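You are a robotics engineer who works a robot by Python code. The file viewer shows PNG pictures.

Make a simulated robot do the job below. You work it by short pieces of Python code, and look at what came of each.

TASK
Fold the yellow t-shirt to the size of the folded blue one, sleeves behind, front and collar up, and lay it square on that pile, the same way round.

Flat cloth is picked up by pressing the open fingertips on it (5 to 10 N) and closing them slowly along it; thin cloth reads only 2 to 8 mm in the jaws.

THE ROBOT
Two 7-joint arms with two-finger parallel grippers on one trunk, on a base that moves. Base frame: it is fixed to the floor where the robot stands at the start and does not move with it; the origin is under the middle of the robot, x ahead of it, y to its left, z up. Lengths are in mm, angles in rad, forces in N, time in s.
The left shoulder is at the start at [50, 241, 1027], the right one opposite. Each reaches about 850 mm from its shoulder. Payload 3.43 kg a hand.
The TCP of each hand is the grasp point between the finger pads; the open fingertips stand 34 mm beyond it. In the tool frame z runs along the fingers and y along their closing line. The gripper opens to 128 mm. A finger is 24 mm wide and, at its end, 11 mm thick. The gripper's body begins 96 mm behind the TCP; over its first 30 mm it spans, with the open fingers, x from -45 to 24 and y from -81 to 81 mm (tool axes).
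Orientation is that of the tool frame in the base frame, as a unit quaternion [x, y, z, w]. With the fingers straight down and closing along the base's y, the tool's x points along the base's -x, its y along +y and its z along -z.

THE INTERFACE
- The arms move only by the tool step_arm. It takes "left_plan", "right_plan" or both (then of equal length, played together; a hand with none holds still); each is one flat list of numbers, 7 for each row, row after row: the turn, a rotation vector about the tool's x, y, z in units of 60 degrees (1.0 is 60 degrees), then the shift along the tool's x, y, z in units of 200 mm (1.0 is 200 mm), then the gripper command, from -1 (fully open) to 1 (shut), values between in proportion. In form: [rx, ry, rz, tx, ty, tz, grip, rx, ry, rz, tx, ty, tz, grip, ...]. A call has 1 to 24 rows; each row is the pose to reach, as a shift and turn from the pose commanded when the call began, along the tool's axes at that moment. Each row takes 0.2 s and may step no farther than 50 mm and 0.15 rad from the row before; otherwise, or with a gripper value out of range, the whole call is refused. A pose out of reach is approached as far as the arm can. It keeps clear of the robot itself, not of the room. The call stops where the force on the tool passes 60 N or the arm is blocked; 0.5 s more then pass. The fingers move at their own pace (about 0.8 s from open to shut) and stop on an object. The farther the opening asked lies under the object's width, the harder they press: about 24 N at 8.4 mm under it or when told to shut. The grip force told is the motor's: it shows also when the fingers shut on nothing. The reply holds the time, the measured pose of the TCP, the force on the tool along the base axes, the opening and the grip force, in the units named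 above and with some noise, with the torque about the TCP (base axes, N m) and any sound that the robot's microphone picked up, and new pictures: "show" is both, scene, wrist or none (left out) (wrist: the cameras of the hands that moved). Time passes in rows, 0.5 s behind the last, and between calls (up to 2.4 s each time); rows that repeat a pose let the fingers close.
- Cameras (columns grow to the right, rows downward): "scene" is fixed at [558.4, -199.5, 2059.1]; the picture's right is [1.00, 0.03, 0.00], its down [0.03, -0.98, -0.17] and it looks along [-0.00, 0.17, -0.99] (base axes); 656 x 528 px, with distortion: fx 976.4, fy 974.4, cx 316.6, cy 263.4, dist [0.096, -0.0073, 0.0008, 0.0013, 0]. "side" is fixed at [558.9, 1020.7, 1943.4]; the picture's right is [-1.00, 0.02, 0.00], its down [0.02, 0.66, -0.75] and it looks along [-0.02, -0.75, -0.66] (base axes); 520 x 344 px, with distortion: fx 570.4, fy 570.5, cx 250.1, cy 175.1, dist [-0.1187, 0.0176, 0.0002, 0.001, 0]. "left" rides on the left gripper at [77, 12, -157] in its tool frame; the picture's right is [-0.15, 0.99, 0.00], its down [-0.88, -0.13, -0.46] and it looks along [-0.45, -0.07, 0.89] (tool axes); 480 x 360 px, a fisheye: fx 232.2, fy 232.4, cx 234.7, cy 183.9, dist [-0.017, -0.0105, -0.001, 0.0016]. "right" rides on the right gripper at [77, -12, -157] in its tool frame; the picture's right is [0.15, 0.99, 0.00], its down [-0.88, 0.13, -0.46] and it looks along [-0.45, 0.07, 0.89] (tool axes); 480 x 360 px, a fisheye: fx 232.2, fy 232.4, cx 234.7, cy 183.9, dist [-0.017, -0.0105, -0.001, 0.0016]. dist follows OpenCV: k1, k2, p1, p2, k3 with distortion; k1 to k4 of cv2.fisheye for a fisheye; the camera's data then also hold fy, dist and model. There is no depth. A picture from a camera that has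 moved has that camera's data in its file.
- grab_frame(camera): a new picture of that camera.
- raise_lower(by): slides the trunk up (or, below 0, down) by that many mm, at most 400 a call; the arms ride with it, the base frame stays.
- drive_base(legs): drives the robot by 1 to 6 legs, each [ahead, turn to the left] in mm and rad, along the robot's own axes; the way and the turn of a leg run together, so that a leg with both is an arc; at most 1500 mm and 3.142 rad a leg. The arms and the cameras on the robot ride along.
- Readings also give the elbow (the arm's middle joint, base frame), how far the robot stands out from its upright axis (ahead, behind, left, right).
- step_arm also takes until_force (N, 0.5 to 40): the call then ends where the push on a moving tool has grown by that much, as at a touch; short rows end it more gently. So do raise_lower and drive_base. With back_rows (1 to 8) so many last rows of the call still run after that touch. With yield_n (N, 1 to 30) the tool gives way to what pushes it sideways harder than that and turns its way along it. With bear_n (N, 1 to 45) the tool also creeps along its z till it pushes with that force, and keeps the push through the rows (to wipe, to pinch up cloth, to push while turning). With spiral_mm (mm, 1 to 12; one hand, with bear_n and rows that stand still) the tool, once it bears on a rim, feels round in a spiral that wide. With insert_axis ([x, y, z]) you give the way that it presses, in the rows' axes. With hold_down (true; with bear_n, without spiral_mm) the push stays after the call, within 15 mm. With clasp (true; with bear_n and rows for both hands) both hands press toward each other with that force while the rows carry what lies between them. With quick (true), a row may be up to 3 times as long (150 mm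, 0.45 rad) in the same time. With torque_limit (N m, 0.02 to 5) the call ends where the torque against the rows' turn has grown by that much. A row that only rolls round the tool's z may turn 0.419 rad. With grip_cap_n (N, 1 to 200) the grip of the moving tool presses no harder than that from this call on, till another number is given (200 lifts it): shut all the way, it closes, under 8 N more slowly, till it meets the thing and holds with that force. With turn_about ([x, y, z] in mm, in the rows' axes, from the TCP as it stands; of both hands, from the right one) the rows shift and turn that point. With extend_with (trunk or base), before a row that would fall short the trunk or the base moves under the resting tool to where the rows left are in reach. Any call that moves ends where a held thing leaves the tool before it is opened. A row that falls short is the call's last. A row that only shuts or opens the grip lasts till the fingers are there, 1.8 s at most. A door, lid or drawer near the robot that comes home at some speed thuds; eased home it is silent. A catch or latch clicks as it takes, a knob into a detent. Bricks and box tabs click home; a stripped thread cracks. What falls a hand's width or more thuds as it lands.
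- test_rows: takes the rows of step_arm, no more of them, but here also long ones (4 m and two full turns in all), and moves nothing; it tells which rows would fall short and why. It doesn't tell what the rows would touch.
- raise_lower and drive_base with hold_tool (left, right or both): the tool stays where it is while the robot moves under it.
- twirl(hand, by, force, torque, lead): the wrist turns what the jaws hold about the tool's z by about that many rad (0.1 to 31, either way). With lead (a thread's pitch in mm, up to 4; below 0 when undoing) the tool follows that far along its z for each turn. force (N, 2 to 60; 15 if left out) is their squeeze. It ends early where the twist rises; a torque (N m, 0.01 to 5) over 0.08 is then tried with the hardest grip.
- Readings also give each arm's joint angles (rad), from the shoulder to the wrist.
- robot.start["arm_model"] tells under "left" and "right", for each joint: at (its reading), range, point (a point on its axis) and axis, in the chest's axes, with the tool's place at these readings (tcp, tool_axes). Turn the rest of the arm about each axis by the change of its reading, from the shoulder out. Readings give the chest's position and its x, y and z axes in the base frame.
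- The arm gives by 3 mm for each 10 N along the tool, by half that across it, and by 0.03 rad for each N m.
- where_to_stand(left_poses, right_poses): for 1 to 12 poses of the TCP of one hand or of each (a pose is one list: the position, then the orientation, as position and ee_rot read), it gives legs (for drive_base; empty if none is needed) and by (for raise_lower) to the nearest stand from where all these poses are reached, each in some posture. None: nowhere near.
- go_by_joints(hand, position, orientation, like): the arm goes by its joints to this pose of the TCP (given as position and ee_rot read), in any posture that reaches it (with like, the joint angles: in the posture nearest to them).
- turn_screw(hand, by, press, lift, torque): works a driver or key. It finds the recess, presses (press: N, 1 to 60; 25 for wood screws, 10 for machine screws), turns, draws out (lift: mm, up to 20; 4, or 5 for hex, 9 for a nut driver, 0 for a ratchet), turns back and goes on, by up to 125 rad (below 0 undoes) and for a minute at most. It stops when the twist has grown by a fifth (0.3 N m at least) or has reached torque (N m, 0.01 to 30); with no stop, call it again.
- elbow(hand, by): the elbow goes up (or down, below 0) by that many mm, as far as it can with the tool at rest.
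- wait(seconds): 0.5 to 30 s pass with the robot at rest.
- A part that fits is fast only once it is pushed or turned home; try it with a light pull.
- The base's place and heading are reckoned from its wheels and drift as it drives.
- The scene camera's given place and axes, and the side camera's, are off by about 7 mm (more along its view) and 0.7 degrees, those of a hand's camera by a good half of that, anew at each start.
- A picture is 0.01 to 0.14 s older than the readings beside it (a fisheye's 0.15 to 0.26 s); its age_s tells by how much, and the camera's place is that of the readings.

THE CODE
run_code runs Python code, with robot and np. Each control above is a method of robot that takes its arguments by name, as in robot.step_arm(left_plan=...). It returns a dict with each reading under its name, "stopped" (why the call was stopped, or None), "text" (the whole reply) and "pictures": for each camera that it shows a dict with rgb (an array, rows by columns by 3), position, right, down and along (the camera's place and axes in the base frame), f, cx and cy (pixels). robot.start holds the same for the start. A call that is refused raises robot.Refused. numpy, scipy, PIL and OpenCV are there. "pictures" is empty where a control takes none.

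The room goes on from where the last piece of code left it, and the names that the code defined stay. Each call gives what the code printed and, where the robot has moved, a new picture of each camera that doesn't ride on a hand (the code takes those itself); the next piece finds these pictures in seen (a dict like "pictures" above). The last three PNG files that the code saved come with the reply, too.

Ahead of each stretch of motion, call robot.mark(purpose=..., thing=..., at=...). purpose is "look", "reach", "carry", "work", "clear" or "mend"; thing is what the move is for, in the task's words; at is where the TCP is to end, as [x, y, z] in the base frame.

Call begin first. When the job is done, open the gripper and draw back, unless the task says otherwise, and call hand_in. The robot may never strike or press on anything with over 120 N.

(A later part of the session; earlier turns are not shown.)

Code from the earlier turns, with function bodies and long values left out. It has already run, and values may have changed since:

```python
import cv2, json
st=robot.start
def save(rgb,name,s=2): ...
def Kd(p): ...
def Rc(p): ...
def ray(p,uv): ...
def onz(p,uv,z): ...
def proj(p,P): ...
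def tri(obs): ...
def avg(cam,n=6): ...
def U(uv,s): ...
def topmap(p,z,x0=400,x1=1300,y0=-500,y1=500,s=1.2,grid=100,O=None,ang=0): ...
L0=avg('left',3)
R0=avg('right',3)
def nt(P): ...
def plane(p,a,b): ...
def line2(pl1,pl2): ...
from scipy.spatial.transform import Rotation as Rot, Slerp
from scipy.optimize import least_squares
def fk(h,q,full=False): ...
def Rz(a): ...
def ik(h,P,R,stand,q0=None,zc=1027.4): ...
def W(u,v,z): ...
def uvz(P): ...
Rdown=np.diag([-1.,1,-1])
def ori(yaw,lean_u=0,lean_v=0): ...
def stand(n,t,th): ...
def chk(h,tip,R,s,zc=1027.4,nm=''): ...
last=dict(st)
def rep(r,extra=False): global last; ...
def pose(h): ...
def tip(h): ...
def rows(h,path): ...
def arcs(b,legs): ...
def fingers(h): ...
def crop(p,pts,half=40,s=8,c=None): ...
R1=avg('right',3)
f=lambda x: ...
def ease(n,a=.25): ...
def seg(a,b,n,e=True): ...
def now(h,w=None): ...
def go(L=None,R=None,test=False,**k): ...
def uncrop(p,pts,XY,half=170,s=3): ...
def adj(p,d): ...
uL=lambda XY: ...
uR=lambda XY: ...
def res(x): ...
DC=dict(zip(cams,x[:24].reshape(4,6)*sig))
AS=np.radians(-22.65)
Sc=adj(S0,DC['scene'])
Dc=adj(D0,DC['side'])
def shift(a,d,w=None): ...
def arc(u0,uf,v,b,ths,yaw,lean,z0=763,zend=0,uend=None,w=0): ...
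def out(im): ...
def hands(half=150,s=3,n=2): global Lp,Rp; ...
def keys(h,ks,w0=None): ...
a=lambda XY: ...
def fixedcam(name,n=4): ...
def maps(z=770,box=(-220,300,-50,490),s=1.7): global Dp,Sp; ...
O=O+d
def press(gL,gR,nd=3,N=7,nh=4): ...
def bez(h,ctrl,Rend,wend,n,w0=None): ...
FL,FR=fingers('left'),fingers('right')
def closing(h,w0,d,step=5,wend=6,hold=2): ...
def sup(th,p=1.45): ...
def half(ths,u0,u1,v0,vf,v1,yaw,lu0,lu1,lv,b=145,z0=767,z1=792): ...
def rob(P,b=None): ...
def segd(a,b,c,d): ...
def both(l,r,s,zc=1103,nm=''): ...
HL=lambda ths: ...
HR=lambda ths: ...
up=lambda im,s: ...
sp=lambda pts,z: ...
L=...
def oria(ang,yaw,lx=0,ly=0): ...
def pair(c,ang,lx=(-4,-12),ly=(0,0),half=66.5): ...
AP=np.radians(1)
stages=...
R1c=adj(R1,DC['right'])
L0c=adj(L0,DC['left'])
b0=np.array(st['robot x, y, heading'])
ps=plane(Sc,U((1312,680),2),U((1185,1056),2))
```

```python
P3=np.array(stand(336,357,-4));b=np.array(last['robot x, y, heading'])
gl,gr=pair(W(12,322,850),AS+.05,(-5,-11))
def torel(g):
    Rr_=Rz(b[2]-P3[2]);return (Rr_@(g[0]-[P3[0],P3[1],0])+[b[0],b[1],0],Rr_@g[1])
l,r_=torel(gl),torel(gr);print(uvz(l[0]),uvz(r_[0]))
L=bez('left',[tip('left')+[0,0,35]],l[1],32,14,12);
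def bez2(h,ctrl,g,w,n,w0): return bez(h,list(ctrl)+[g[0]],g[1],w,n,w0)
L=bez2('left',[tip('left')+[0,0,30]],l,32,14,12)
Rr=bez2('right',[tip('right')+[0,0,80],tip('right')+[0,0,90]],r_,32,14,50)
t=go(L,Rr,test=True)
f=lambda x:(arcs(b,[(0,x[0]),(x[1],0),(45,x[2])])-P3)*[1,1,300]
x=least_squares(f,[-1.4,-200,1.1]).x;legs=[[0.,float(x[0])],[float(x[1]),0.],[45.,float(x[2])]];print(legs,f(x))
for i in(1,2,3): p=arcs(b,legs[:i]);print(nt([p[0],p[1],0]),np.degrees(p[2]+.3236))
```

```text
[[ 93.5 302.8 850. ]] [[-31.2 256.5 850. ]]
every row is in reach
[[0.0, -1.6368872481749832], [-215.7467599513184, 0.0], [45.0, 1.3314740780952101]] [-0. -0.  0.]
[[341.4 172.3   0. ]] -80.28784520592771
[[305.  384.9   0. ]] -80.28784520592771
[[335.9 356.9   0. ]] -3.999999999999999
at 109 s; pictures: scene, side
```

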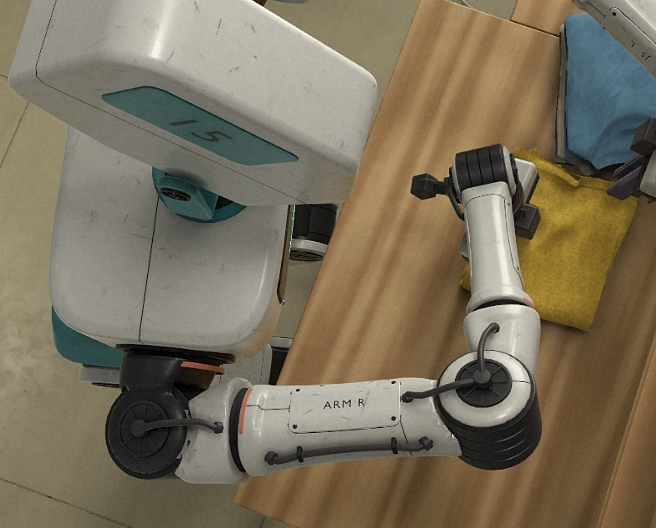

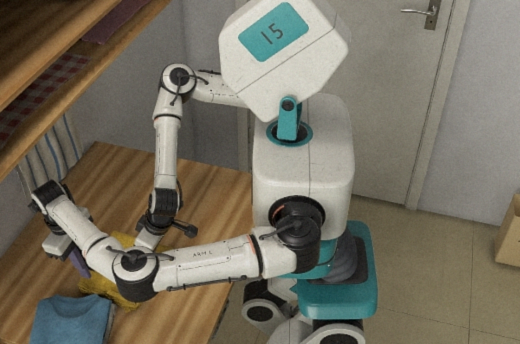

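```python
P3=np.array(stand(336,352,-4))
mk=lambda x:[[-70.,-1.15],[float(x[0]),0.],[40.,float(x[1])],[float(x[2]),0.]]
x=least_squares(lambda x:(arcs(b,mk(x))-P3)*[1,1,300],[-200,.8,100]).x;legs=mk(x);print(legs)
for i in(1,2,3,4): p=arcs(b,legs[:i]);print(nt([p[0],p[1],0]),np.degrees(p[2]+.3236))
l,r_=torel(gl),torel(gr)
L=bez2('left',[tip('left')+[0,0,30]],l,32,12,12)
Rr=bez2('right',[tip('right')+[0,0,80],tip('right')+[0,0,90]],r_,32,12,50)
t=go(L,Rr,test=True)
if 'every row' in t['text']:
    robot.mark(purpose='reach',thing='yellow t-shirt (fold edge)',at=W(76,325,805).tolist())
    go(L,Rr)
    r=rep(robot.drive_base(legs=legs));bb=r['robot x, y, heading'];print(nt([bb[0],bb[1],0]),np.degrees(bb[2]+.3236))
    hands(170,2);maps(778,(-170,200,250,620),2.4)
```

```text
[[-70.0, -1.15], [-236.86466878204521, 0.0], [40.0, 0.8445868299202268], [167.73196870379422, 0.0]]
[[279.  194.3   0. ]] -52.39126078676247
[[134.4 382.    0. ]] -52.39126078676247
[[168.6 363.6   0. ]] -3.999999999999999
[[335.9 351.9   0. ]] -3.999999999999999
every row is in reach
t 111.4 stopped None base [378.5, 54.8, -0.088] chest z 1103.1
  left tip uvz [ 91.2 306.7 849.2] F [-0.5, -0.5, 0.6] w 30.2 gf 0.2 q [1.597, -0.075, -1.559, 1.073, -1.637, 1.562, 1.192] elb [753.0, 220.0, 1111.0]
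  right tip uvz [-33.6 261.3 848.3] F [-1.0, -0.3, -0.8] w 32.9 gf 0.1 q [2.018, 0.422, -1.984, 2.115, -1.525, 1.185, -1.543] elb [664.0, -324.0, 1221.0]
t 119.4 stopped None base [428.5, 224.9, -0.38] chest z 1103.1
  left tip uvz [ 75.1 331.7 849.6] F [-0.3, -1.0, 1.8] w 30.2 gf 0.0 q [1.597, -0.072, -1.557, 1.077, -1.637, 1.562, 1.19] elb [835.0, 279.0, 1112.0]
  right tip uvz [-57.6 323.6 848.1] F [-0.1, -0.6, 0.1] w 32.9 gf 0.0 q [2.016, 0.426, -1.984, 2.117, -1.527, 1.187, -1.553] elb [590.0, -217.0, 1221.0]
[[334.7 349.5   0. ]] -3.2314819645378434
at 119 s; pictures: scene, side, v042.png, v043.png
```

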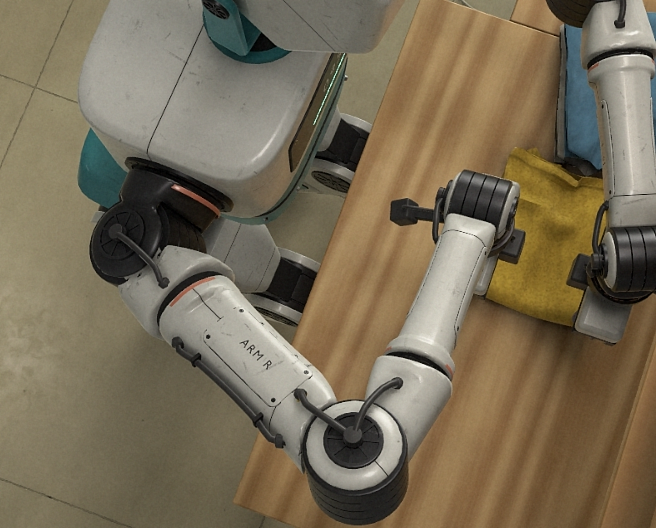

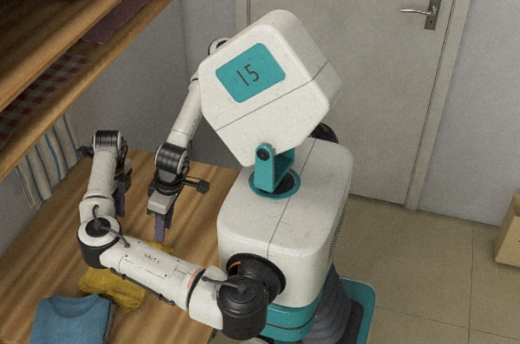

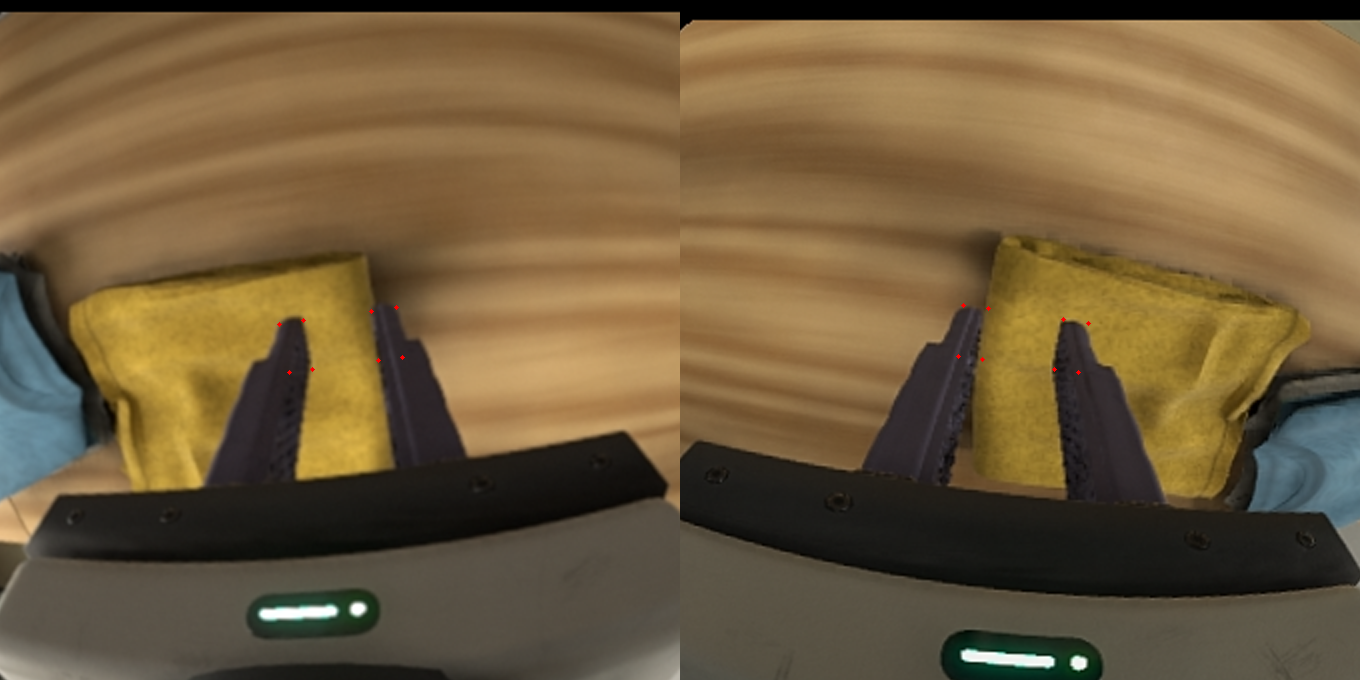

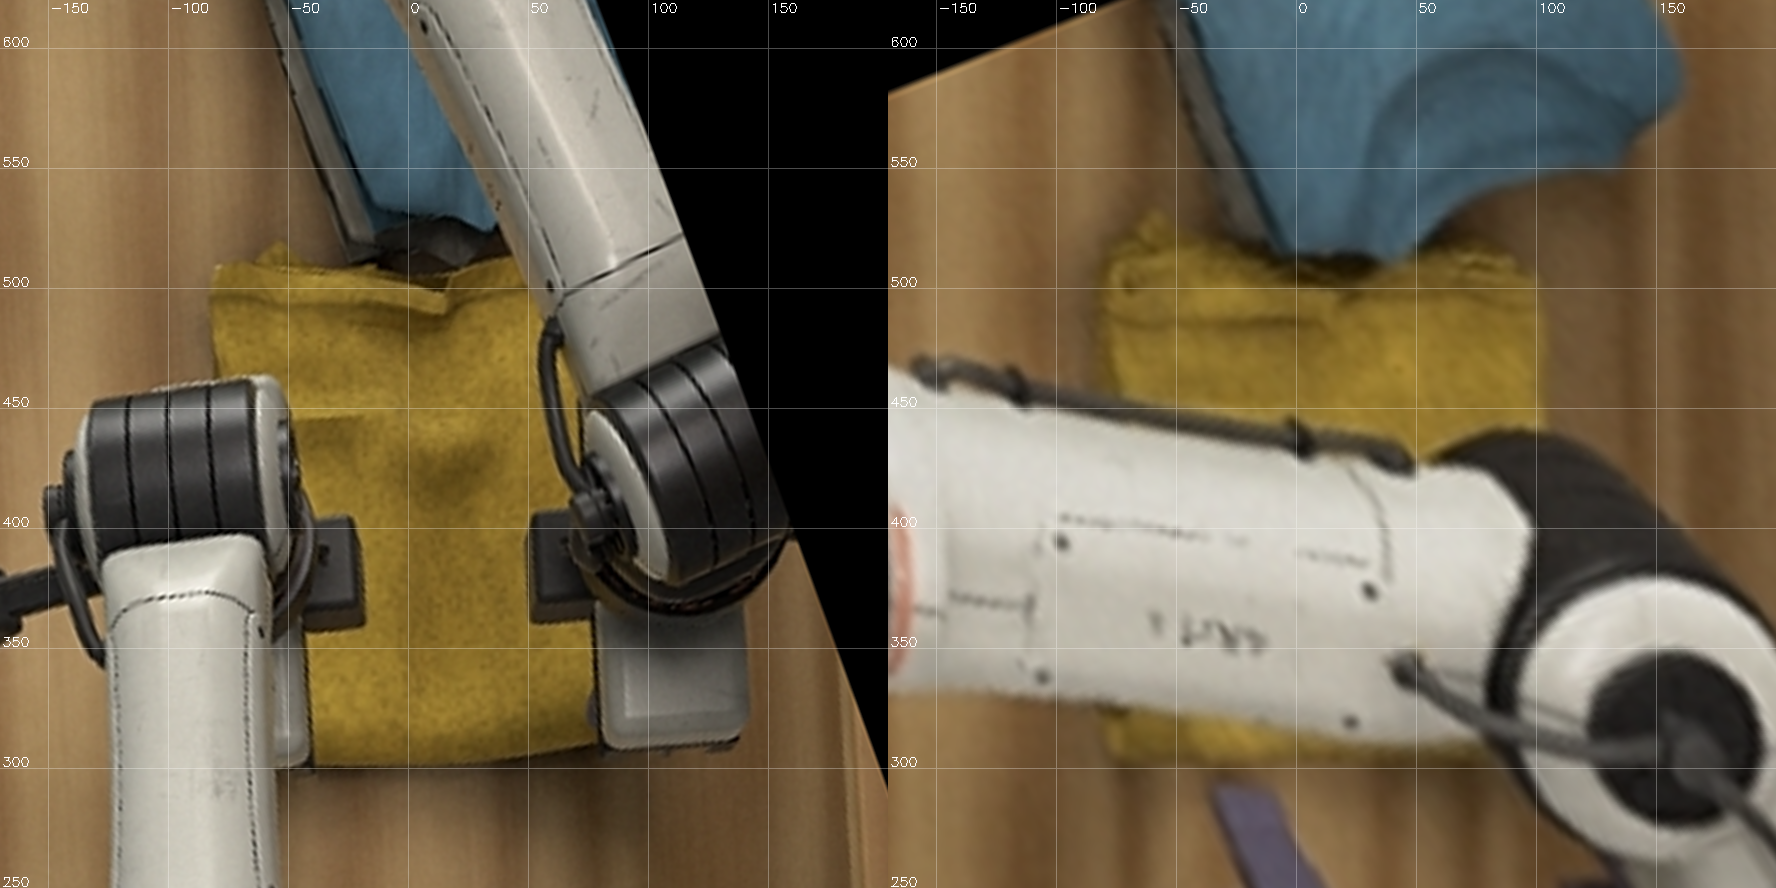

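```python
hands(170,2,5)
box=(-170,200,250,620)
out(np.hstack([topmap(p,776,*box,2.4,50,O,AS) for p in(Lp,Rp)]))
out(np.hstack([up(Lp['rgb'],2),up(Rp['rgb'],2)]))
```

```text
at 119 s; pictures: v044.png, v045.png, v046.png
```

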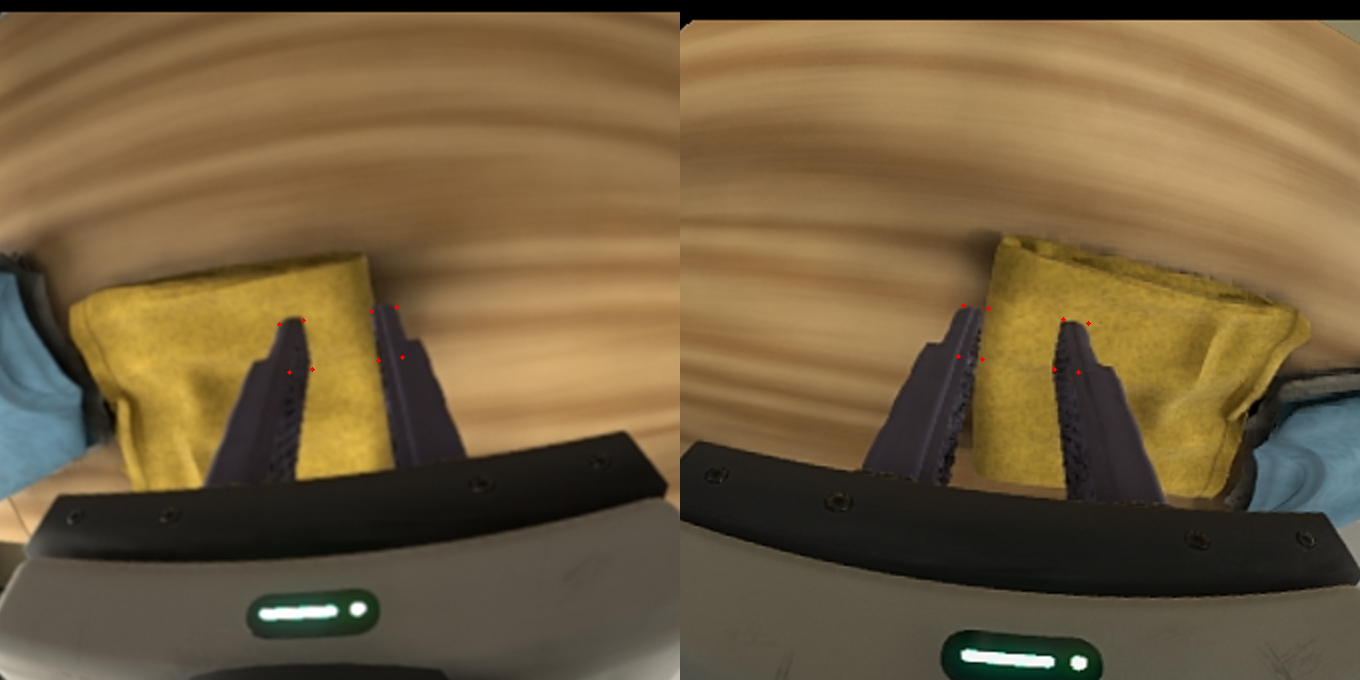

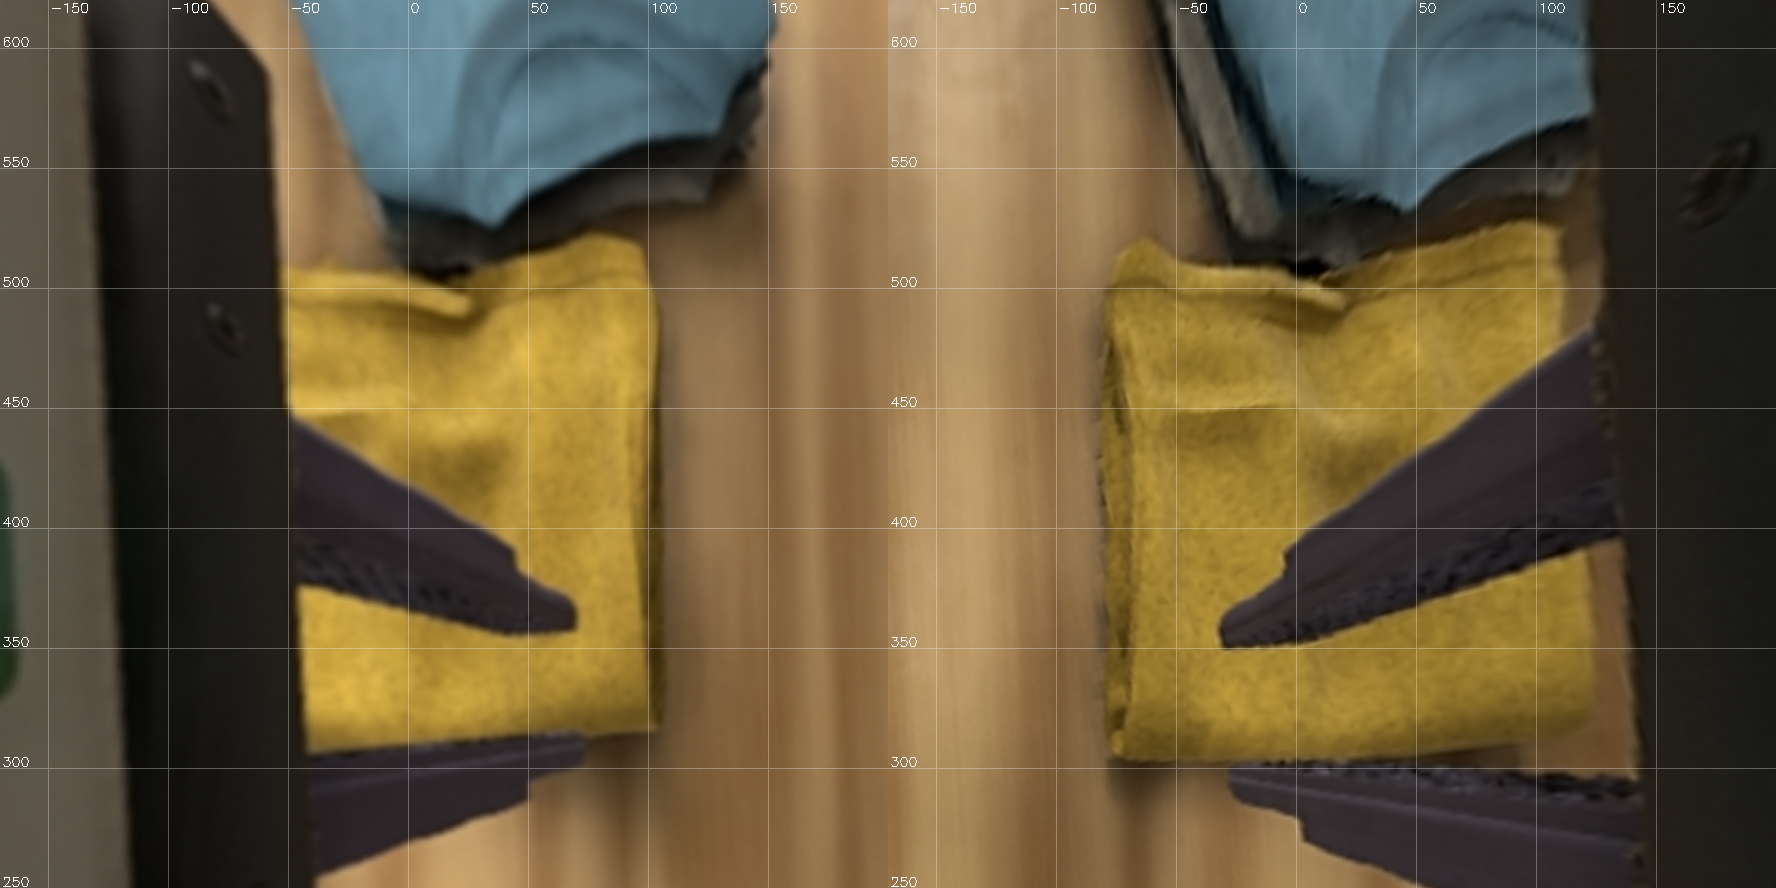

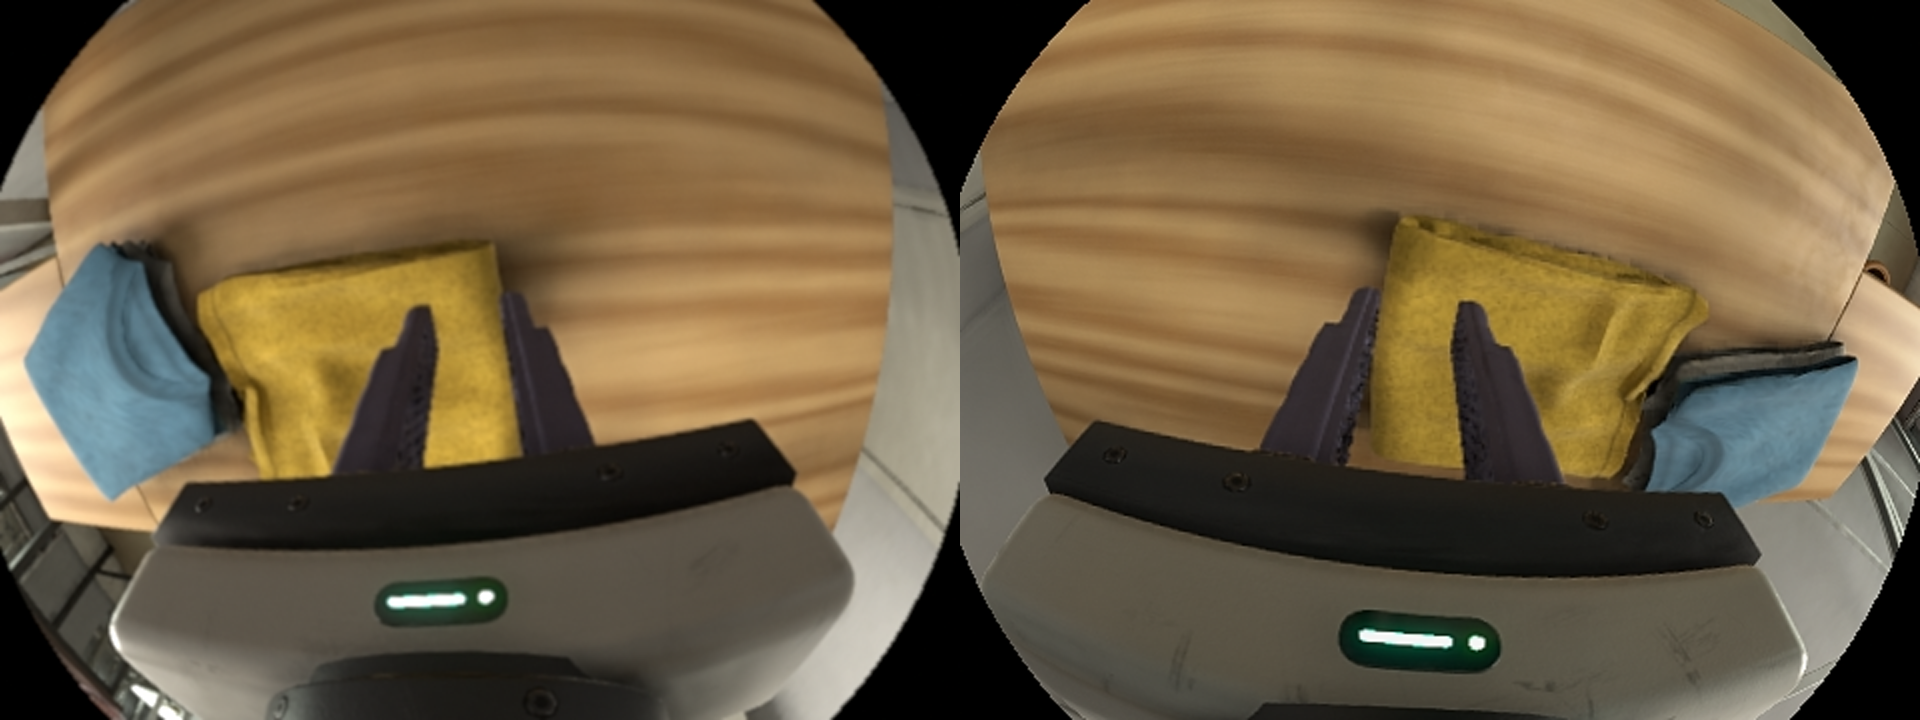

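```python
AG=AS+np.radians(4);eg=Rz(AG)[:,1]
gL=(W(79,323.5,772),oria(AG,180,-3,-8),34);gR=(W(-54,312.5,773),oria(AG,0,-9,-8),34)
L=keys('left',[((gL[0]+[0,0,28]-2*eg,gL[1],34),4,False),(gL,3,False)],30);Rr=keys('right',[((gR[0]+[0,0,28]-2*eg,gR[1],34),4,False),(gR,3,False)],33)
t=go(L,Rr,test=True)
if 'every row' in t['text']:
    robot.mark(purpose='reach',thing='yellow t-shirt (fold edge)',at=W(77,319,803).tolist())
    go(L,Rr)
    for i in range(3):
        go([now('left',34)]*5,[now('right',34)]*5,bear_n=7)
        if min(last['left_ft_force'][2],last['right_ft_force'][2])>4.5: break
hands(90,5)
```

```text
every row is in reach
t 121.3 stopped None base [430.1, 222.7, -0.376] chest z 1103.2
  left tip uvz [ 79.6 324.  772.8] F [-1.8, 0.6, 3.4] w 34.4 gf 0.1 q [1.478, -0.304, -1.676, 0.698, -1.686, 1.553, 1.068] elb [791.0, 221.0, 1074.0]
  right tip uvz [-53.6 312.6 773. ] F [-1.3, -0.8, 0.6] w 32.9 gf 0.1 q [1.826, 0.565, -2.084, 2.121, -1.74, 0.988, -1.614] elb [575.0, -254.0, 1162.0]
t 122.9 stopped None base [430.1, 222.7, -0.376] chest z 1103.2
  left tip uvz [ 79.4 324.  769.3] F [-1.5, -0.6, 4.3] w 34.4 gf 0.1 q [1.473, -0.305, -1.679, 0.696, -1.688, 1.546, 1.07] elb [791.1, 221.0, 1073.0]
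  right tip uvz [-53.  313.7 767.8] F [-1.0, -0.8, 3.0] w 32.9 gf 0.0 q [1.813, 0.56, -2.089, 2.112, -1.754, 0.981, -1.609] elb [577.0, -254.0, 1159.0]
t 124.5 stopped None base [430.1, 222.7, -0.376] chest z 1103.2
  left tip uvz [ 79.4 324.2 767.4] F [-2.3, -0.7, 5.0] w 34.4 gf 0.1 q [1.47, -0.307, -1.682, 0.693, -1.689, 1.545, 1.066] elb [790.0, 221.0, 1072.0]
  right tip uvz [-52.7 314.3 766.4] F [-1.5, -2.5, 6.1] w 32.9 gf 0.1 q [1.808, 0.56, -2.089, 2.108, -1.758, 0.977, -1.611] elb [578.0, -254.0, 1157.0]
at 127 s; pictures: scene, side, v047.png
```

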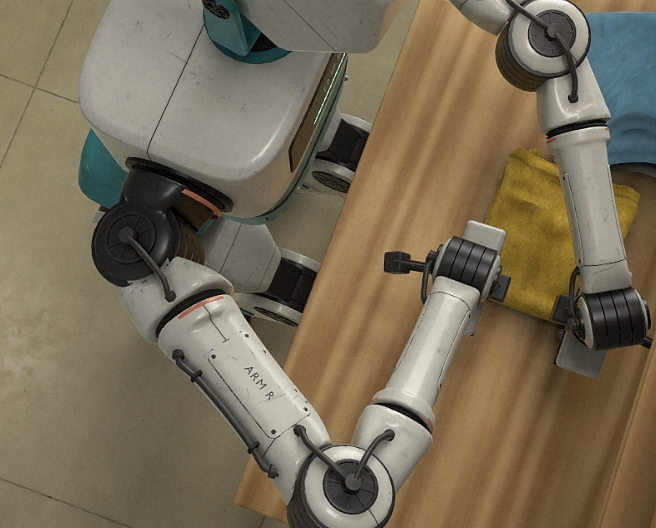

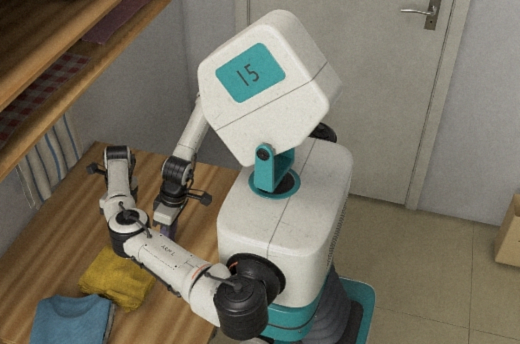

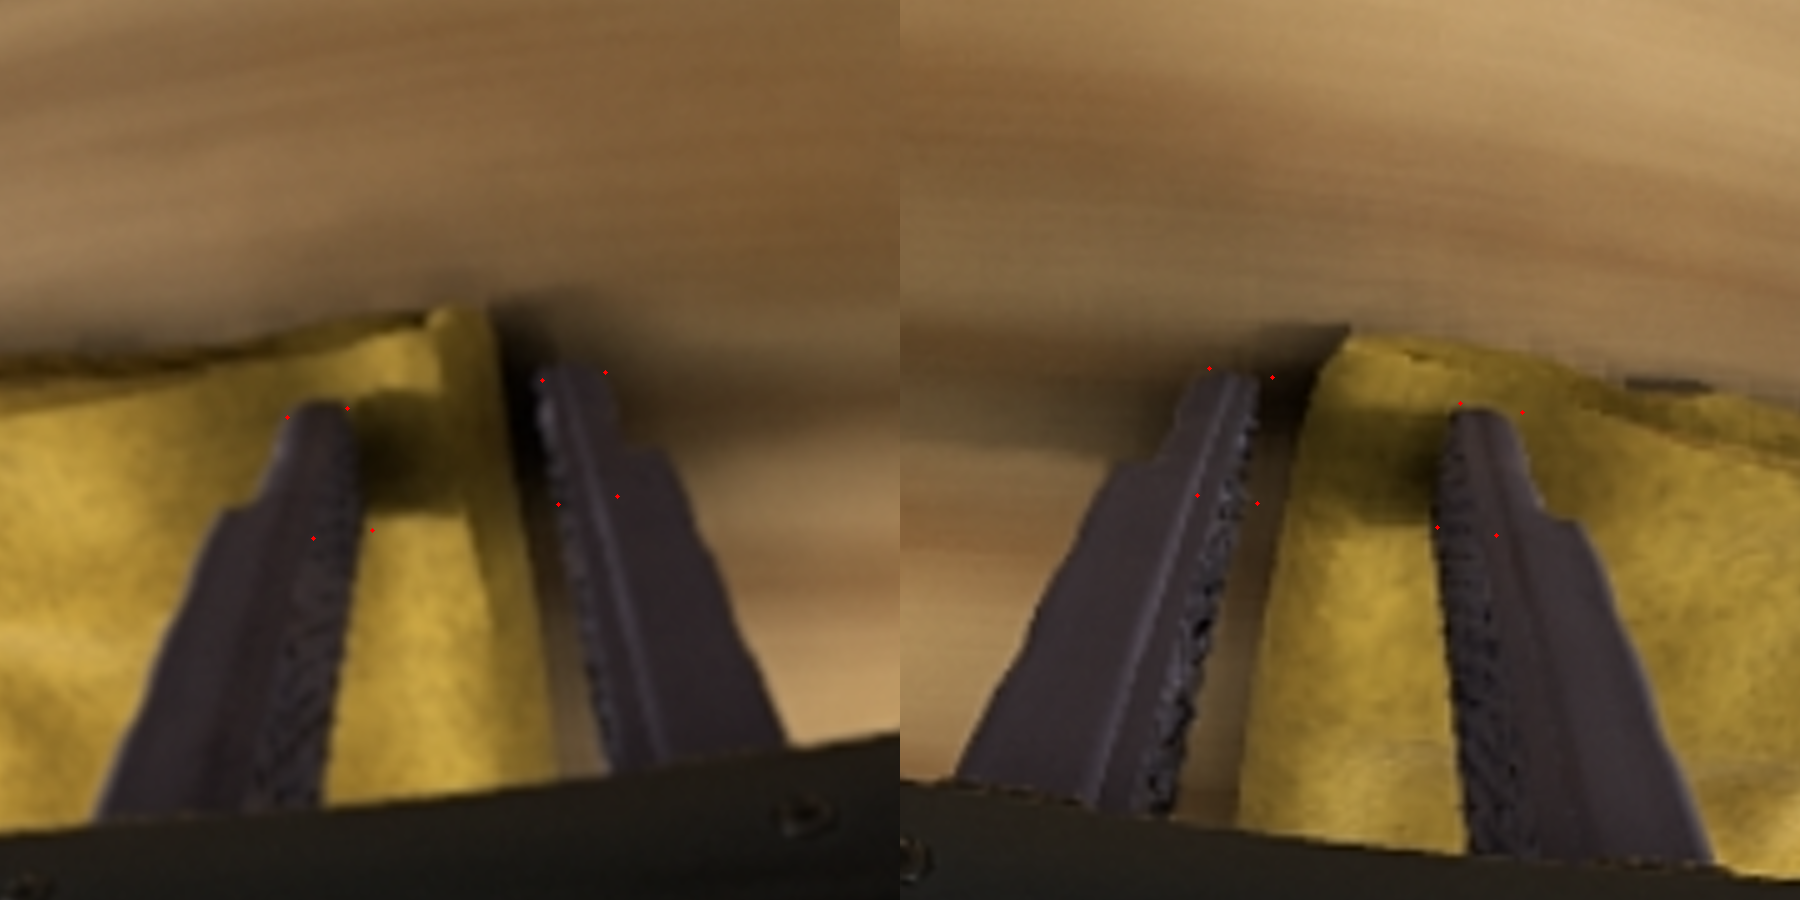

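```python
print(last['t'],last['left_gripper_width'],last['right_gripper_width'])
robot.mark(purpose='work',thing='yellow t-shirt (pinch the fold edge)',at=W(77,332,801).tolist())
go(closing('left',34,eg,step=4.3,wend=8,hold=3),closing('right',34,eg,step=4.3,wend=8,hold=3),bear_n=7)
hands(90,5)
```

```text
124.5 34.4 32.9
t 129.6 stopped None base [430.1, 222.7, -0.376] chest z 1103.1
  left tip uvz [ 77.6 335.4 768.6] F [-3.3, -3.2, 7.0] w 8.2 gf 11.7 q [1.475, -0.241, -1.677, 0.791, -1.686, 1.543, 1.101] elb [804.0, 236.0, 1073.0]
  right tip uvz [-53.1 326.5 768.2] F [-0.2, -3.1, 6.0] w 8.4 gf 11.5 q [1.801, 0.518, -2.072, 2.094, -1.756, 0.988, -1.583] elb [587.0, -245.0, 1157.0]
at 130 s; pictures: scene, side, v048.png
```

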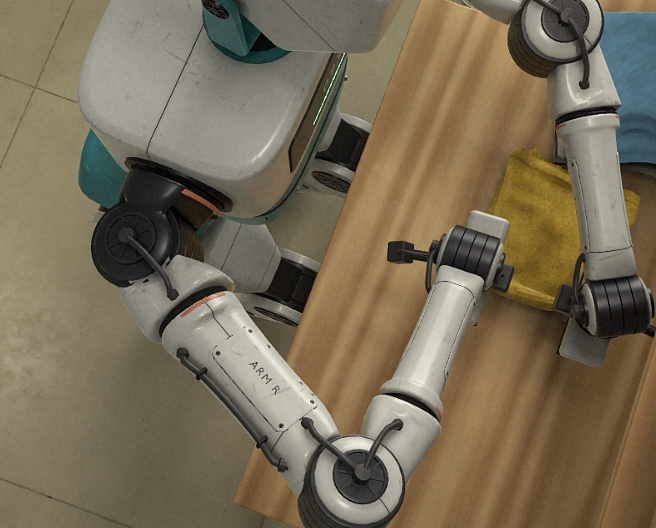

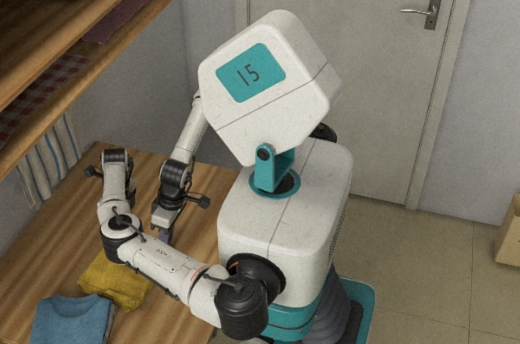

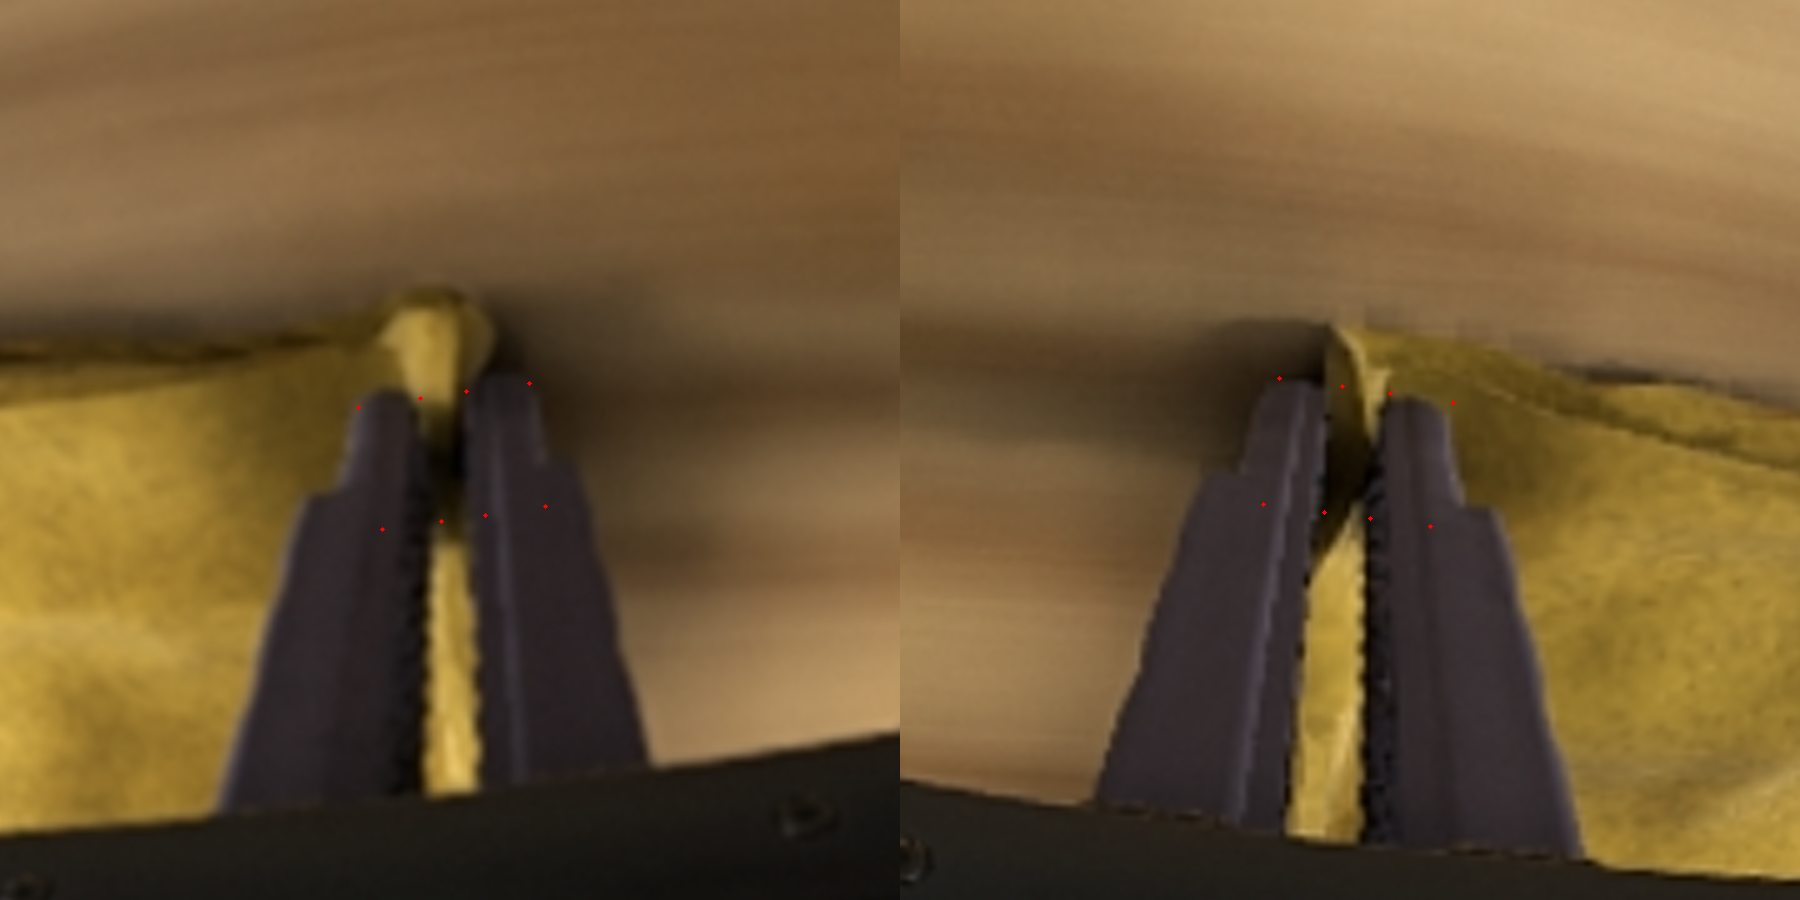

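```python
def centre():
    l,r=tip('left'),tip('right');d=l-r;return (l+r)/2,np.arctan2(d[1],d[0]),np.linalg.norm(d[:2])/2
def carry(ctrl,a1,lx1,ly1,n,lx0,ly0,hf=None):
    c0,a0,h0=centre();hf=h0 if hf is None else hf;L=[];R=[]
    for f in ease(n,.3):
        p=[c0]+[np.array(c,float) for c in ctrl]
        while len(p)>1:p=[p[i]*(1-f)+p[i+1]*f for i in range(len(p)-1)]
        m=lambda a,b:np.array(a)*(1-f)+np.array(b)*f
        l,r=pair(p[0],float(m(a0,a1)),m(lx0,lx1),m(ly0,ly1),float(m(h0,hf)));L.append((*l,0));R.append((*r,0))
    return L,R
c0,a0,h0=centre();print(uvz(c0),np.degrees(a0-AS),h0)
L,Rr=carry([W(12,332,880),W(10,385,975),W(10,440,990)],a0+.05,(-10,-16),(36,20),18,(-3,-9),(-8,-8))
t=go(L,Rr,test=True)
if 'every row' in t['text']:
    robot.mark(purpose='carry',thing='yellow t-shirt',at=[1035,362,850])
    go(L,Rr)
Sp=fixedcam('scene',3);Dp=fixedcam('side',5);hands(170,3)
out(up(Dp['rgb'][120:,0:260],5))
```

```text
[[ 12.3 331.  768.4]] 3.9220343394117925 65.51344571165225
every row is in reach
t 134.1 stopped None base [430.1, 222.7, -0.376] chest z 1103.6
  left tip uvz [ 76.7 448.5 988. ] F [-2.8, -2.4, 1.6] w 7.0 gf 9.2 q [1.524, 0.712, -1.19, 1.716, -1.433, 1.286, 1.108] elb [864.0, 515.0, 1099.0]
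  right tip uvz [-55.4 433.2 986.1] F [-0.4, 0.3, -0.5] w 6.8 gf 7.8 q [2.225, -0.155, -1.758, 1.546, -1.21, 1.663, -1.672] elb [636.0, -43.0, 1285.0]
at 135 s; pictures: scene, side, v050.png
```

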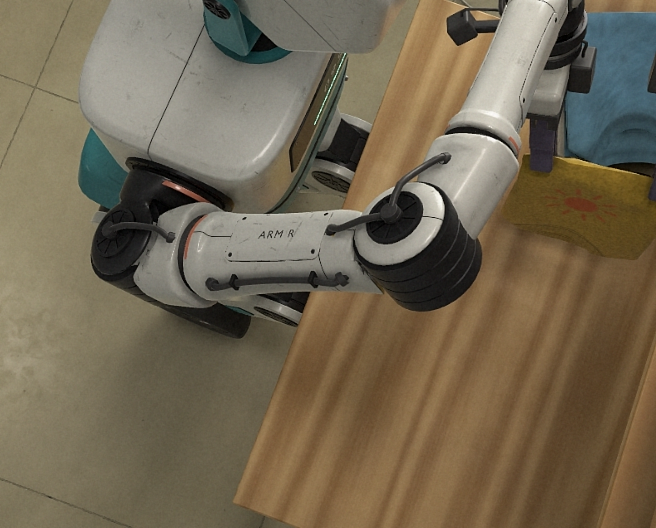

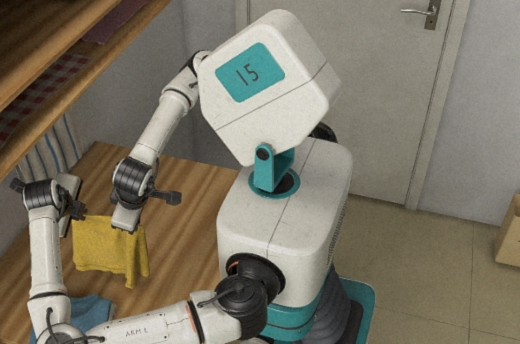

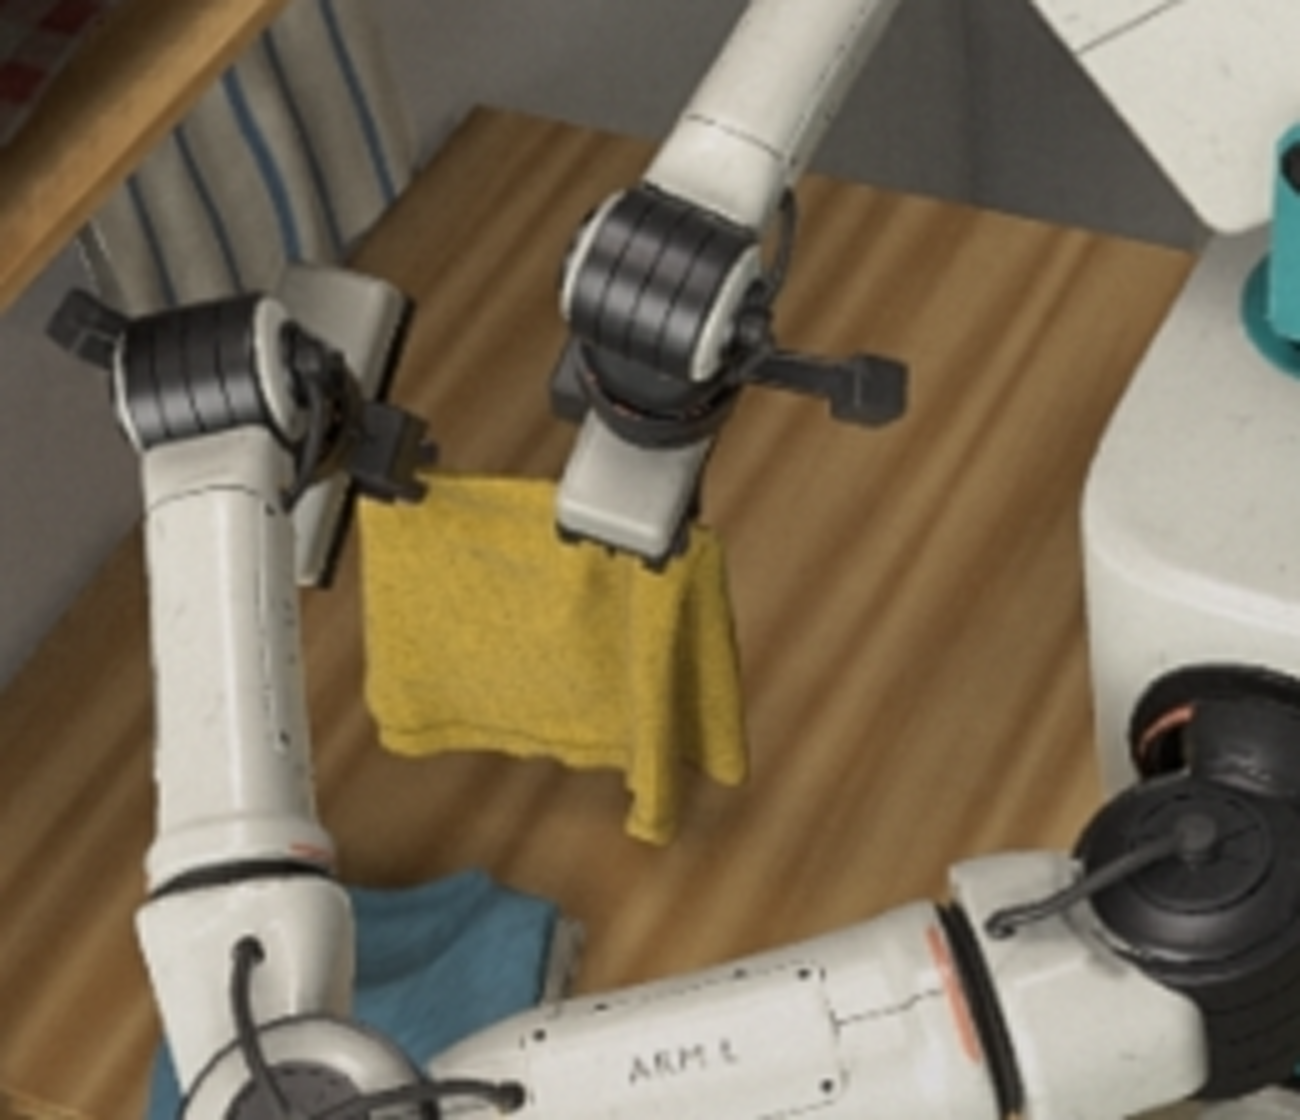

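View /workdir/runs/start0/v049.png

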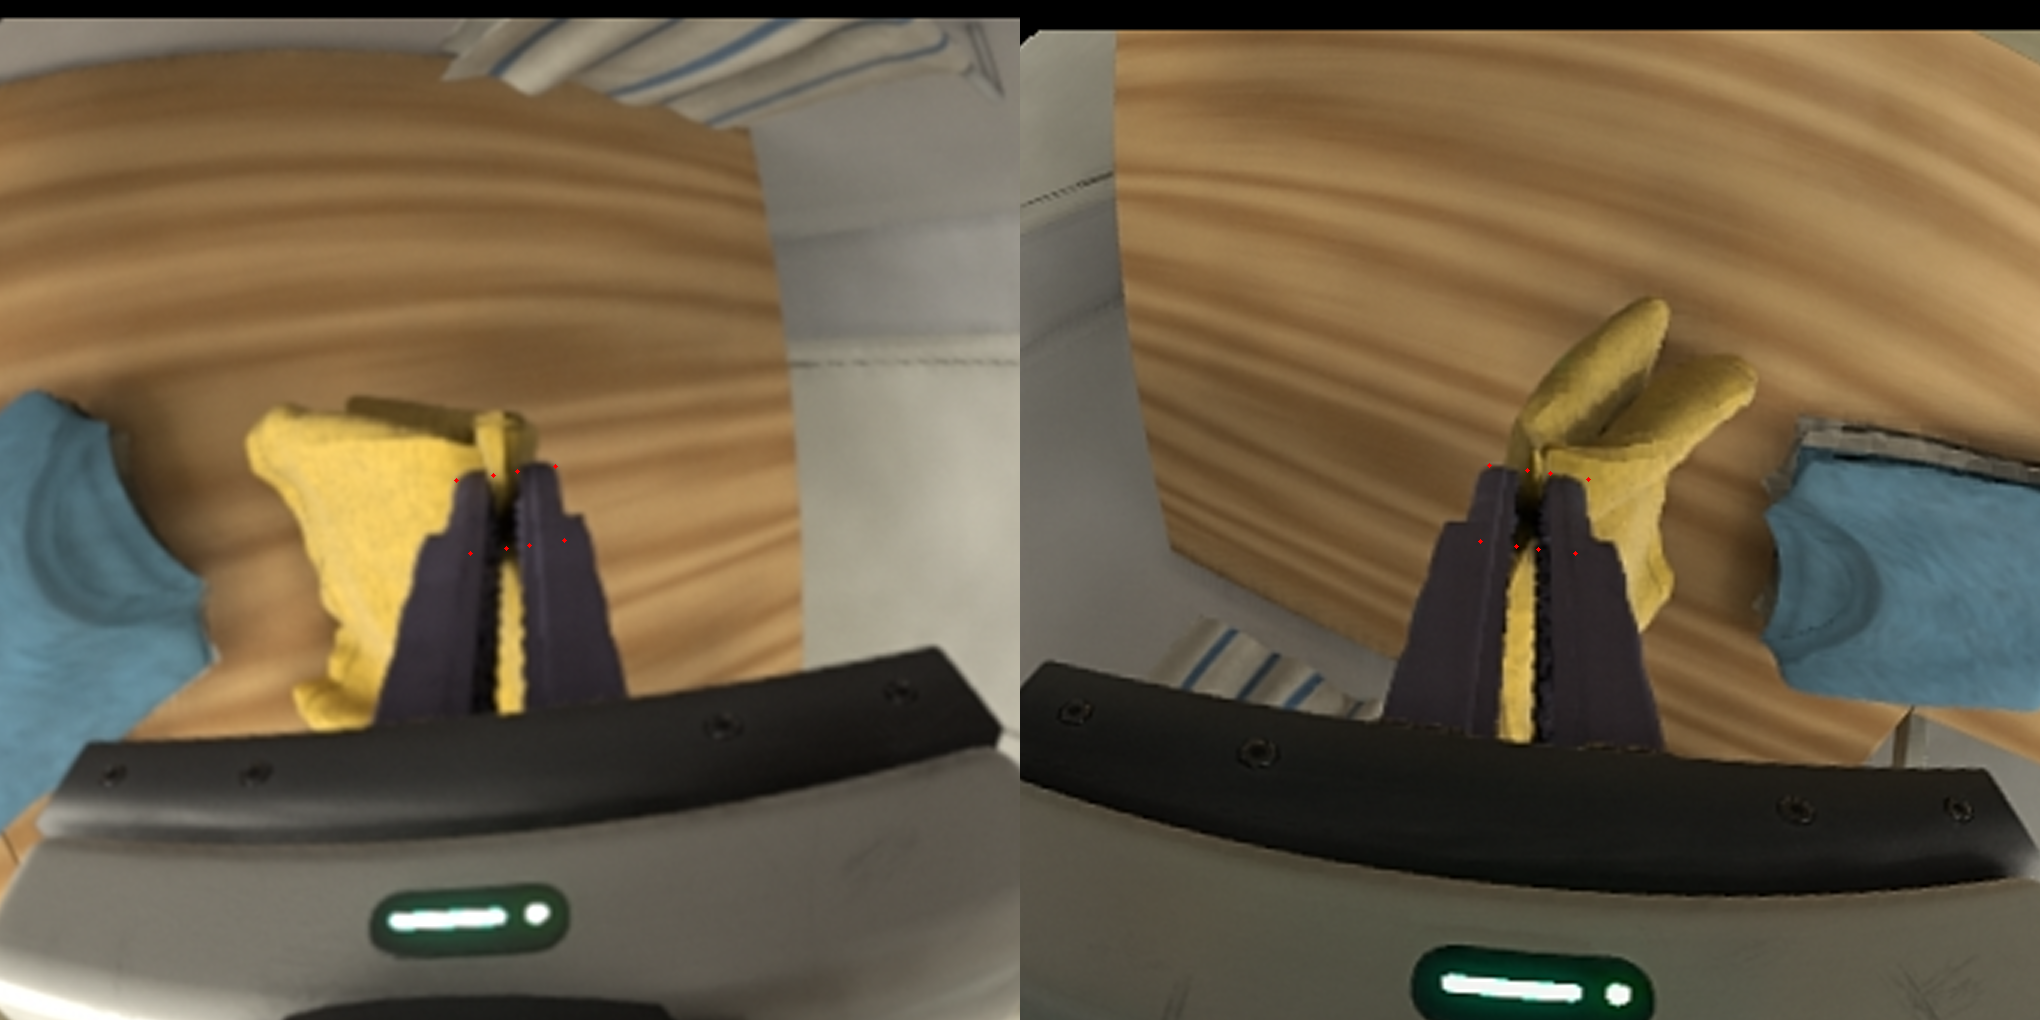

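```python
out(up(Sp['rgb'][120:290,480:],6))
out(np.hstack([up(Lp['rgb'][90:270,150:330],5),up(Rp['rgb'][90:270,150:330],5)]))
```

```text
at 135 s; pictures: v051.png, v052.png
```

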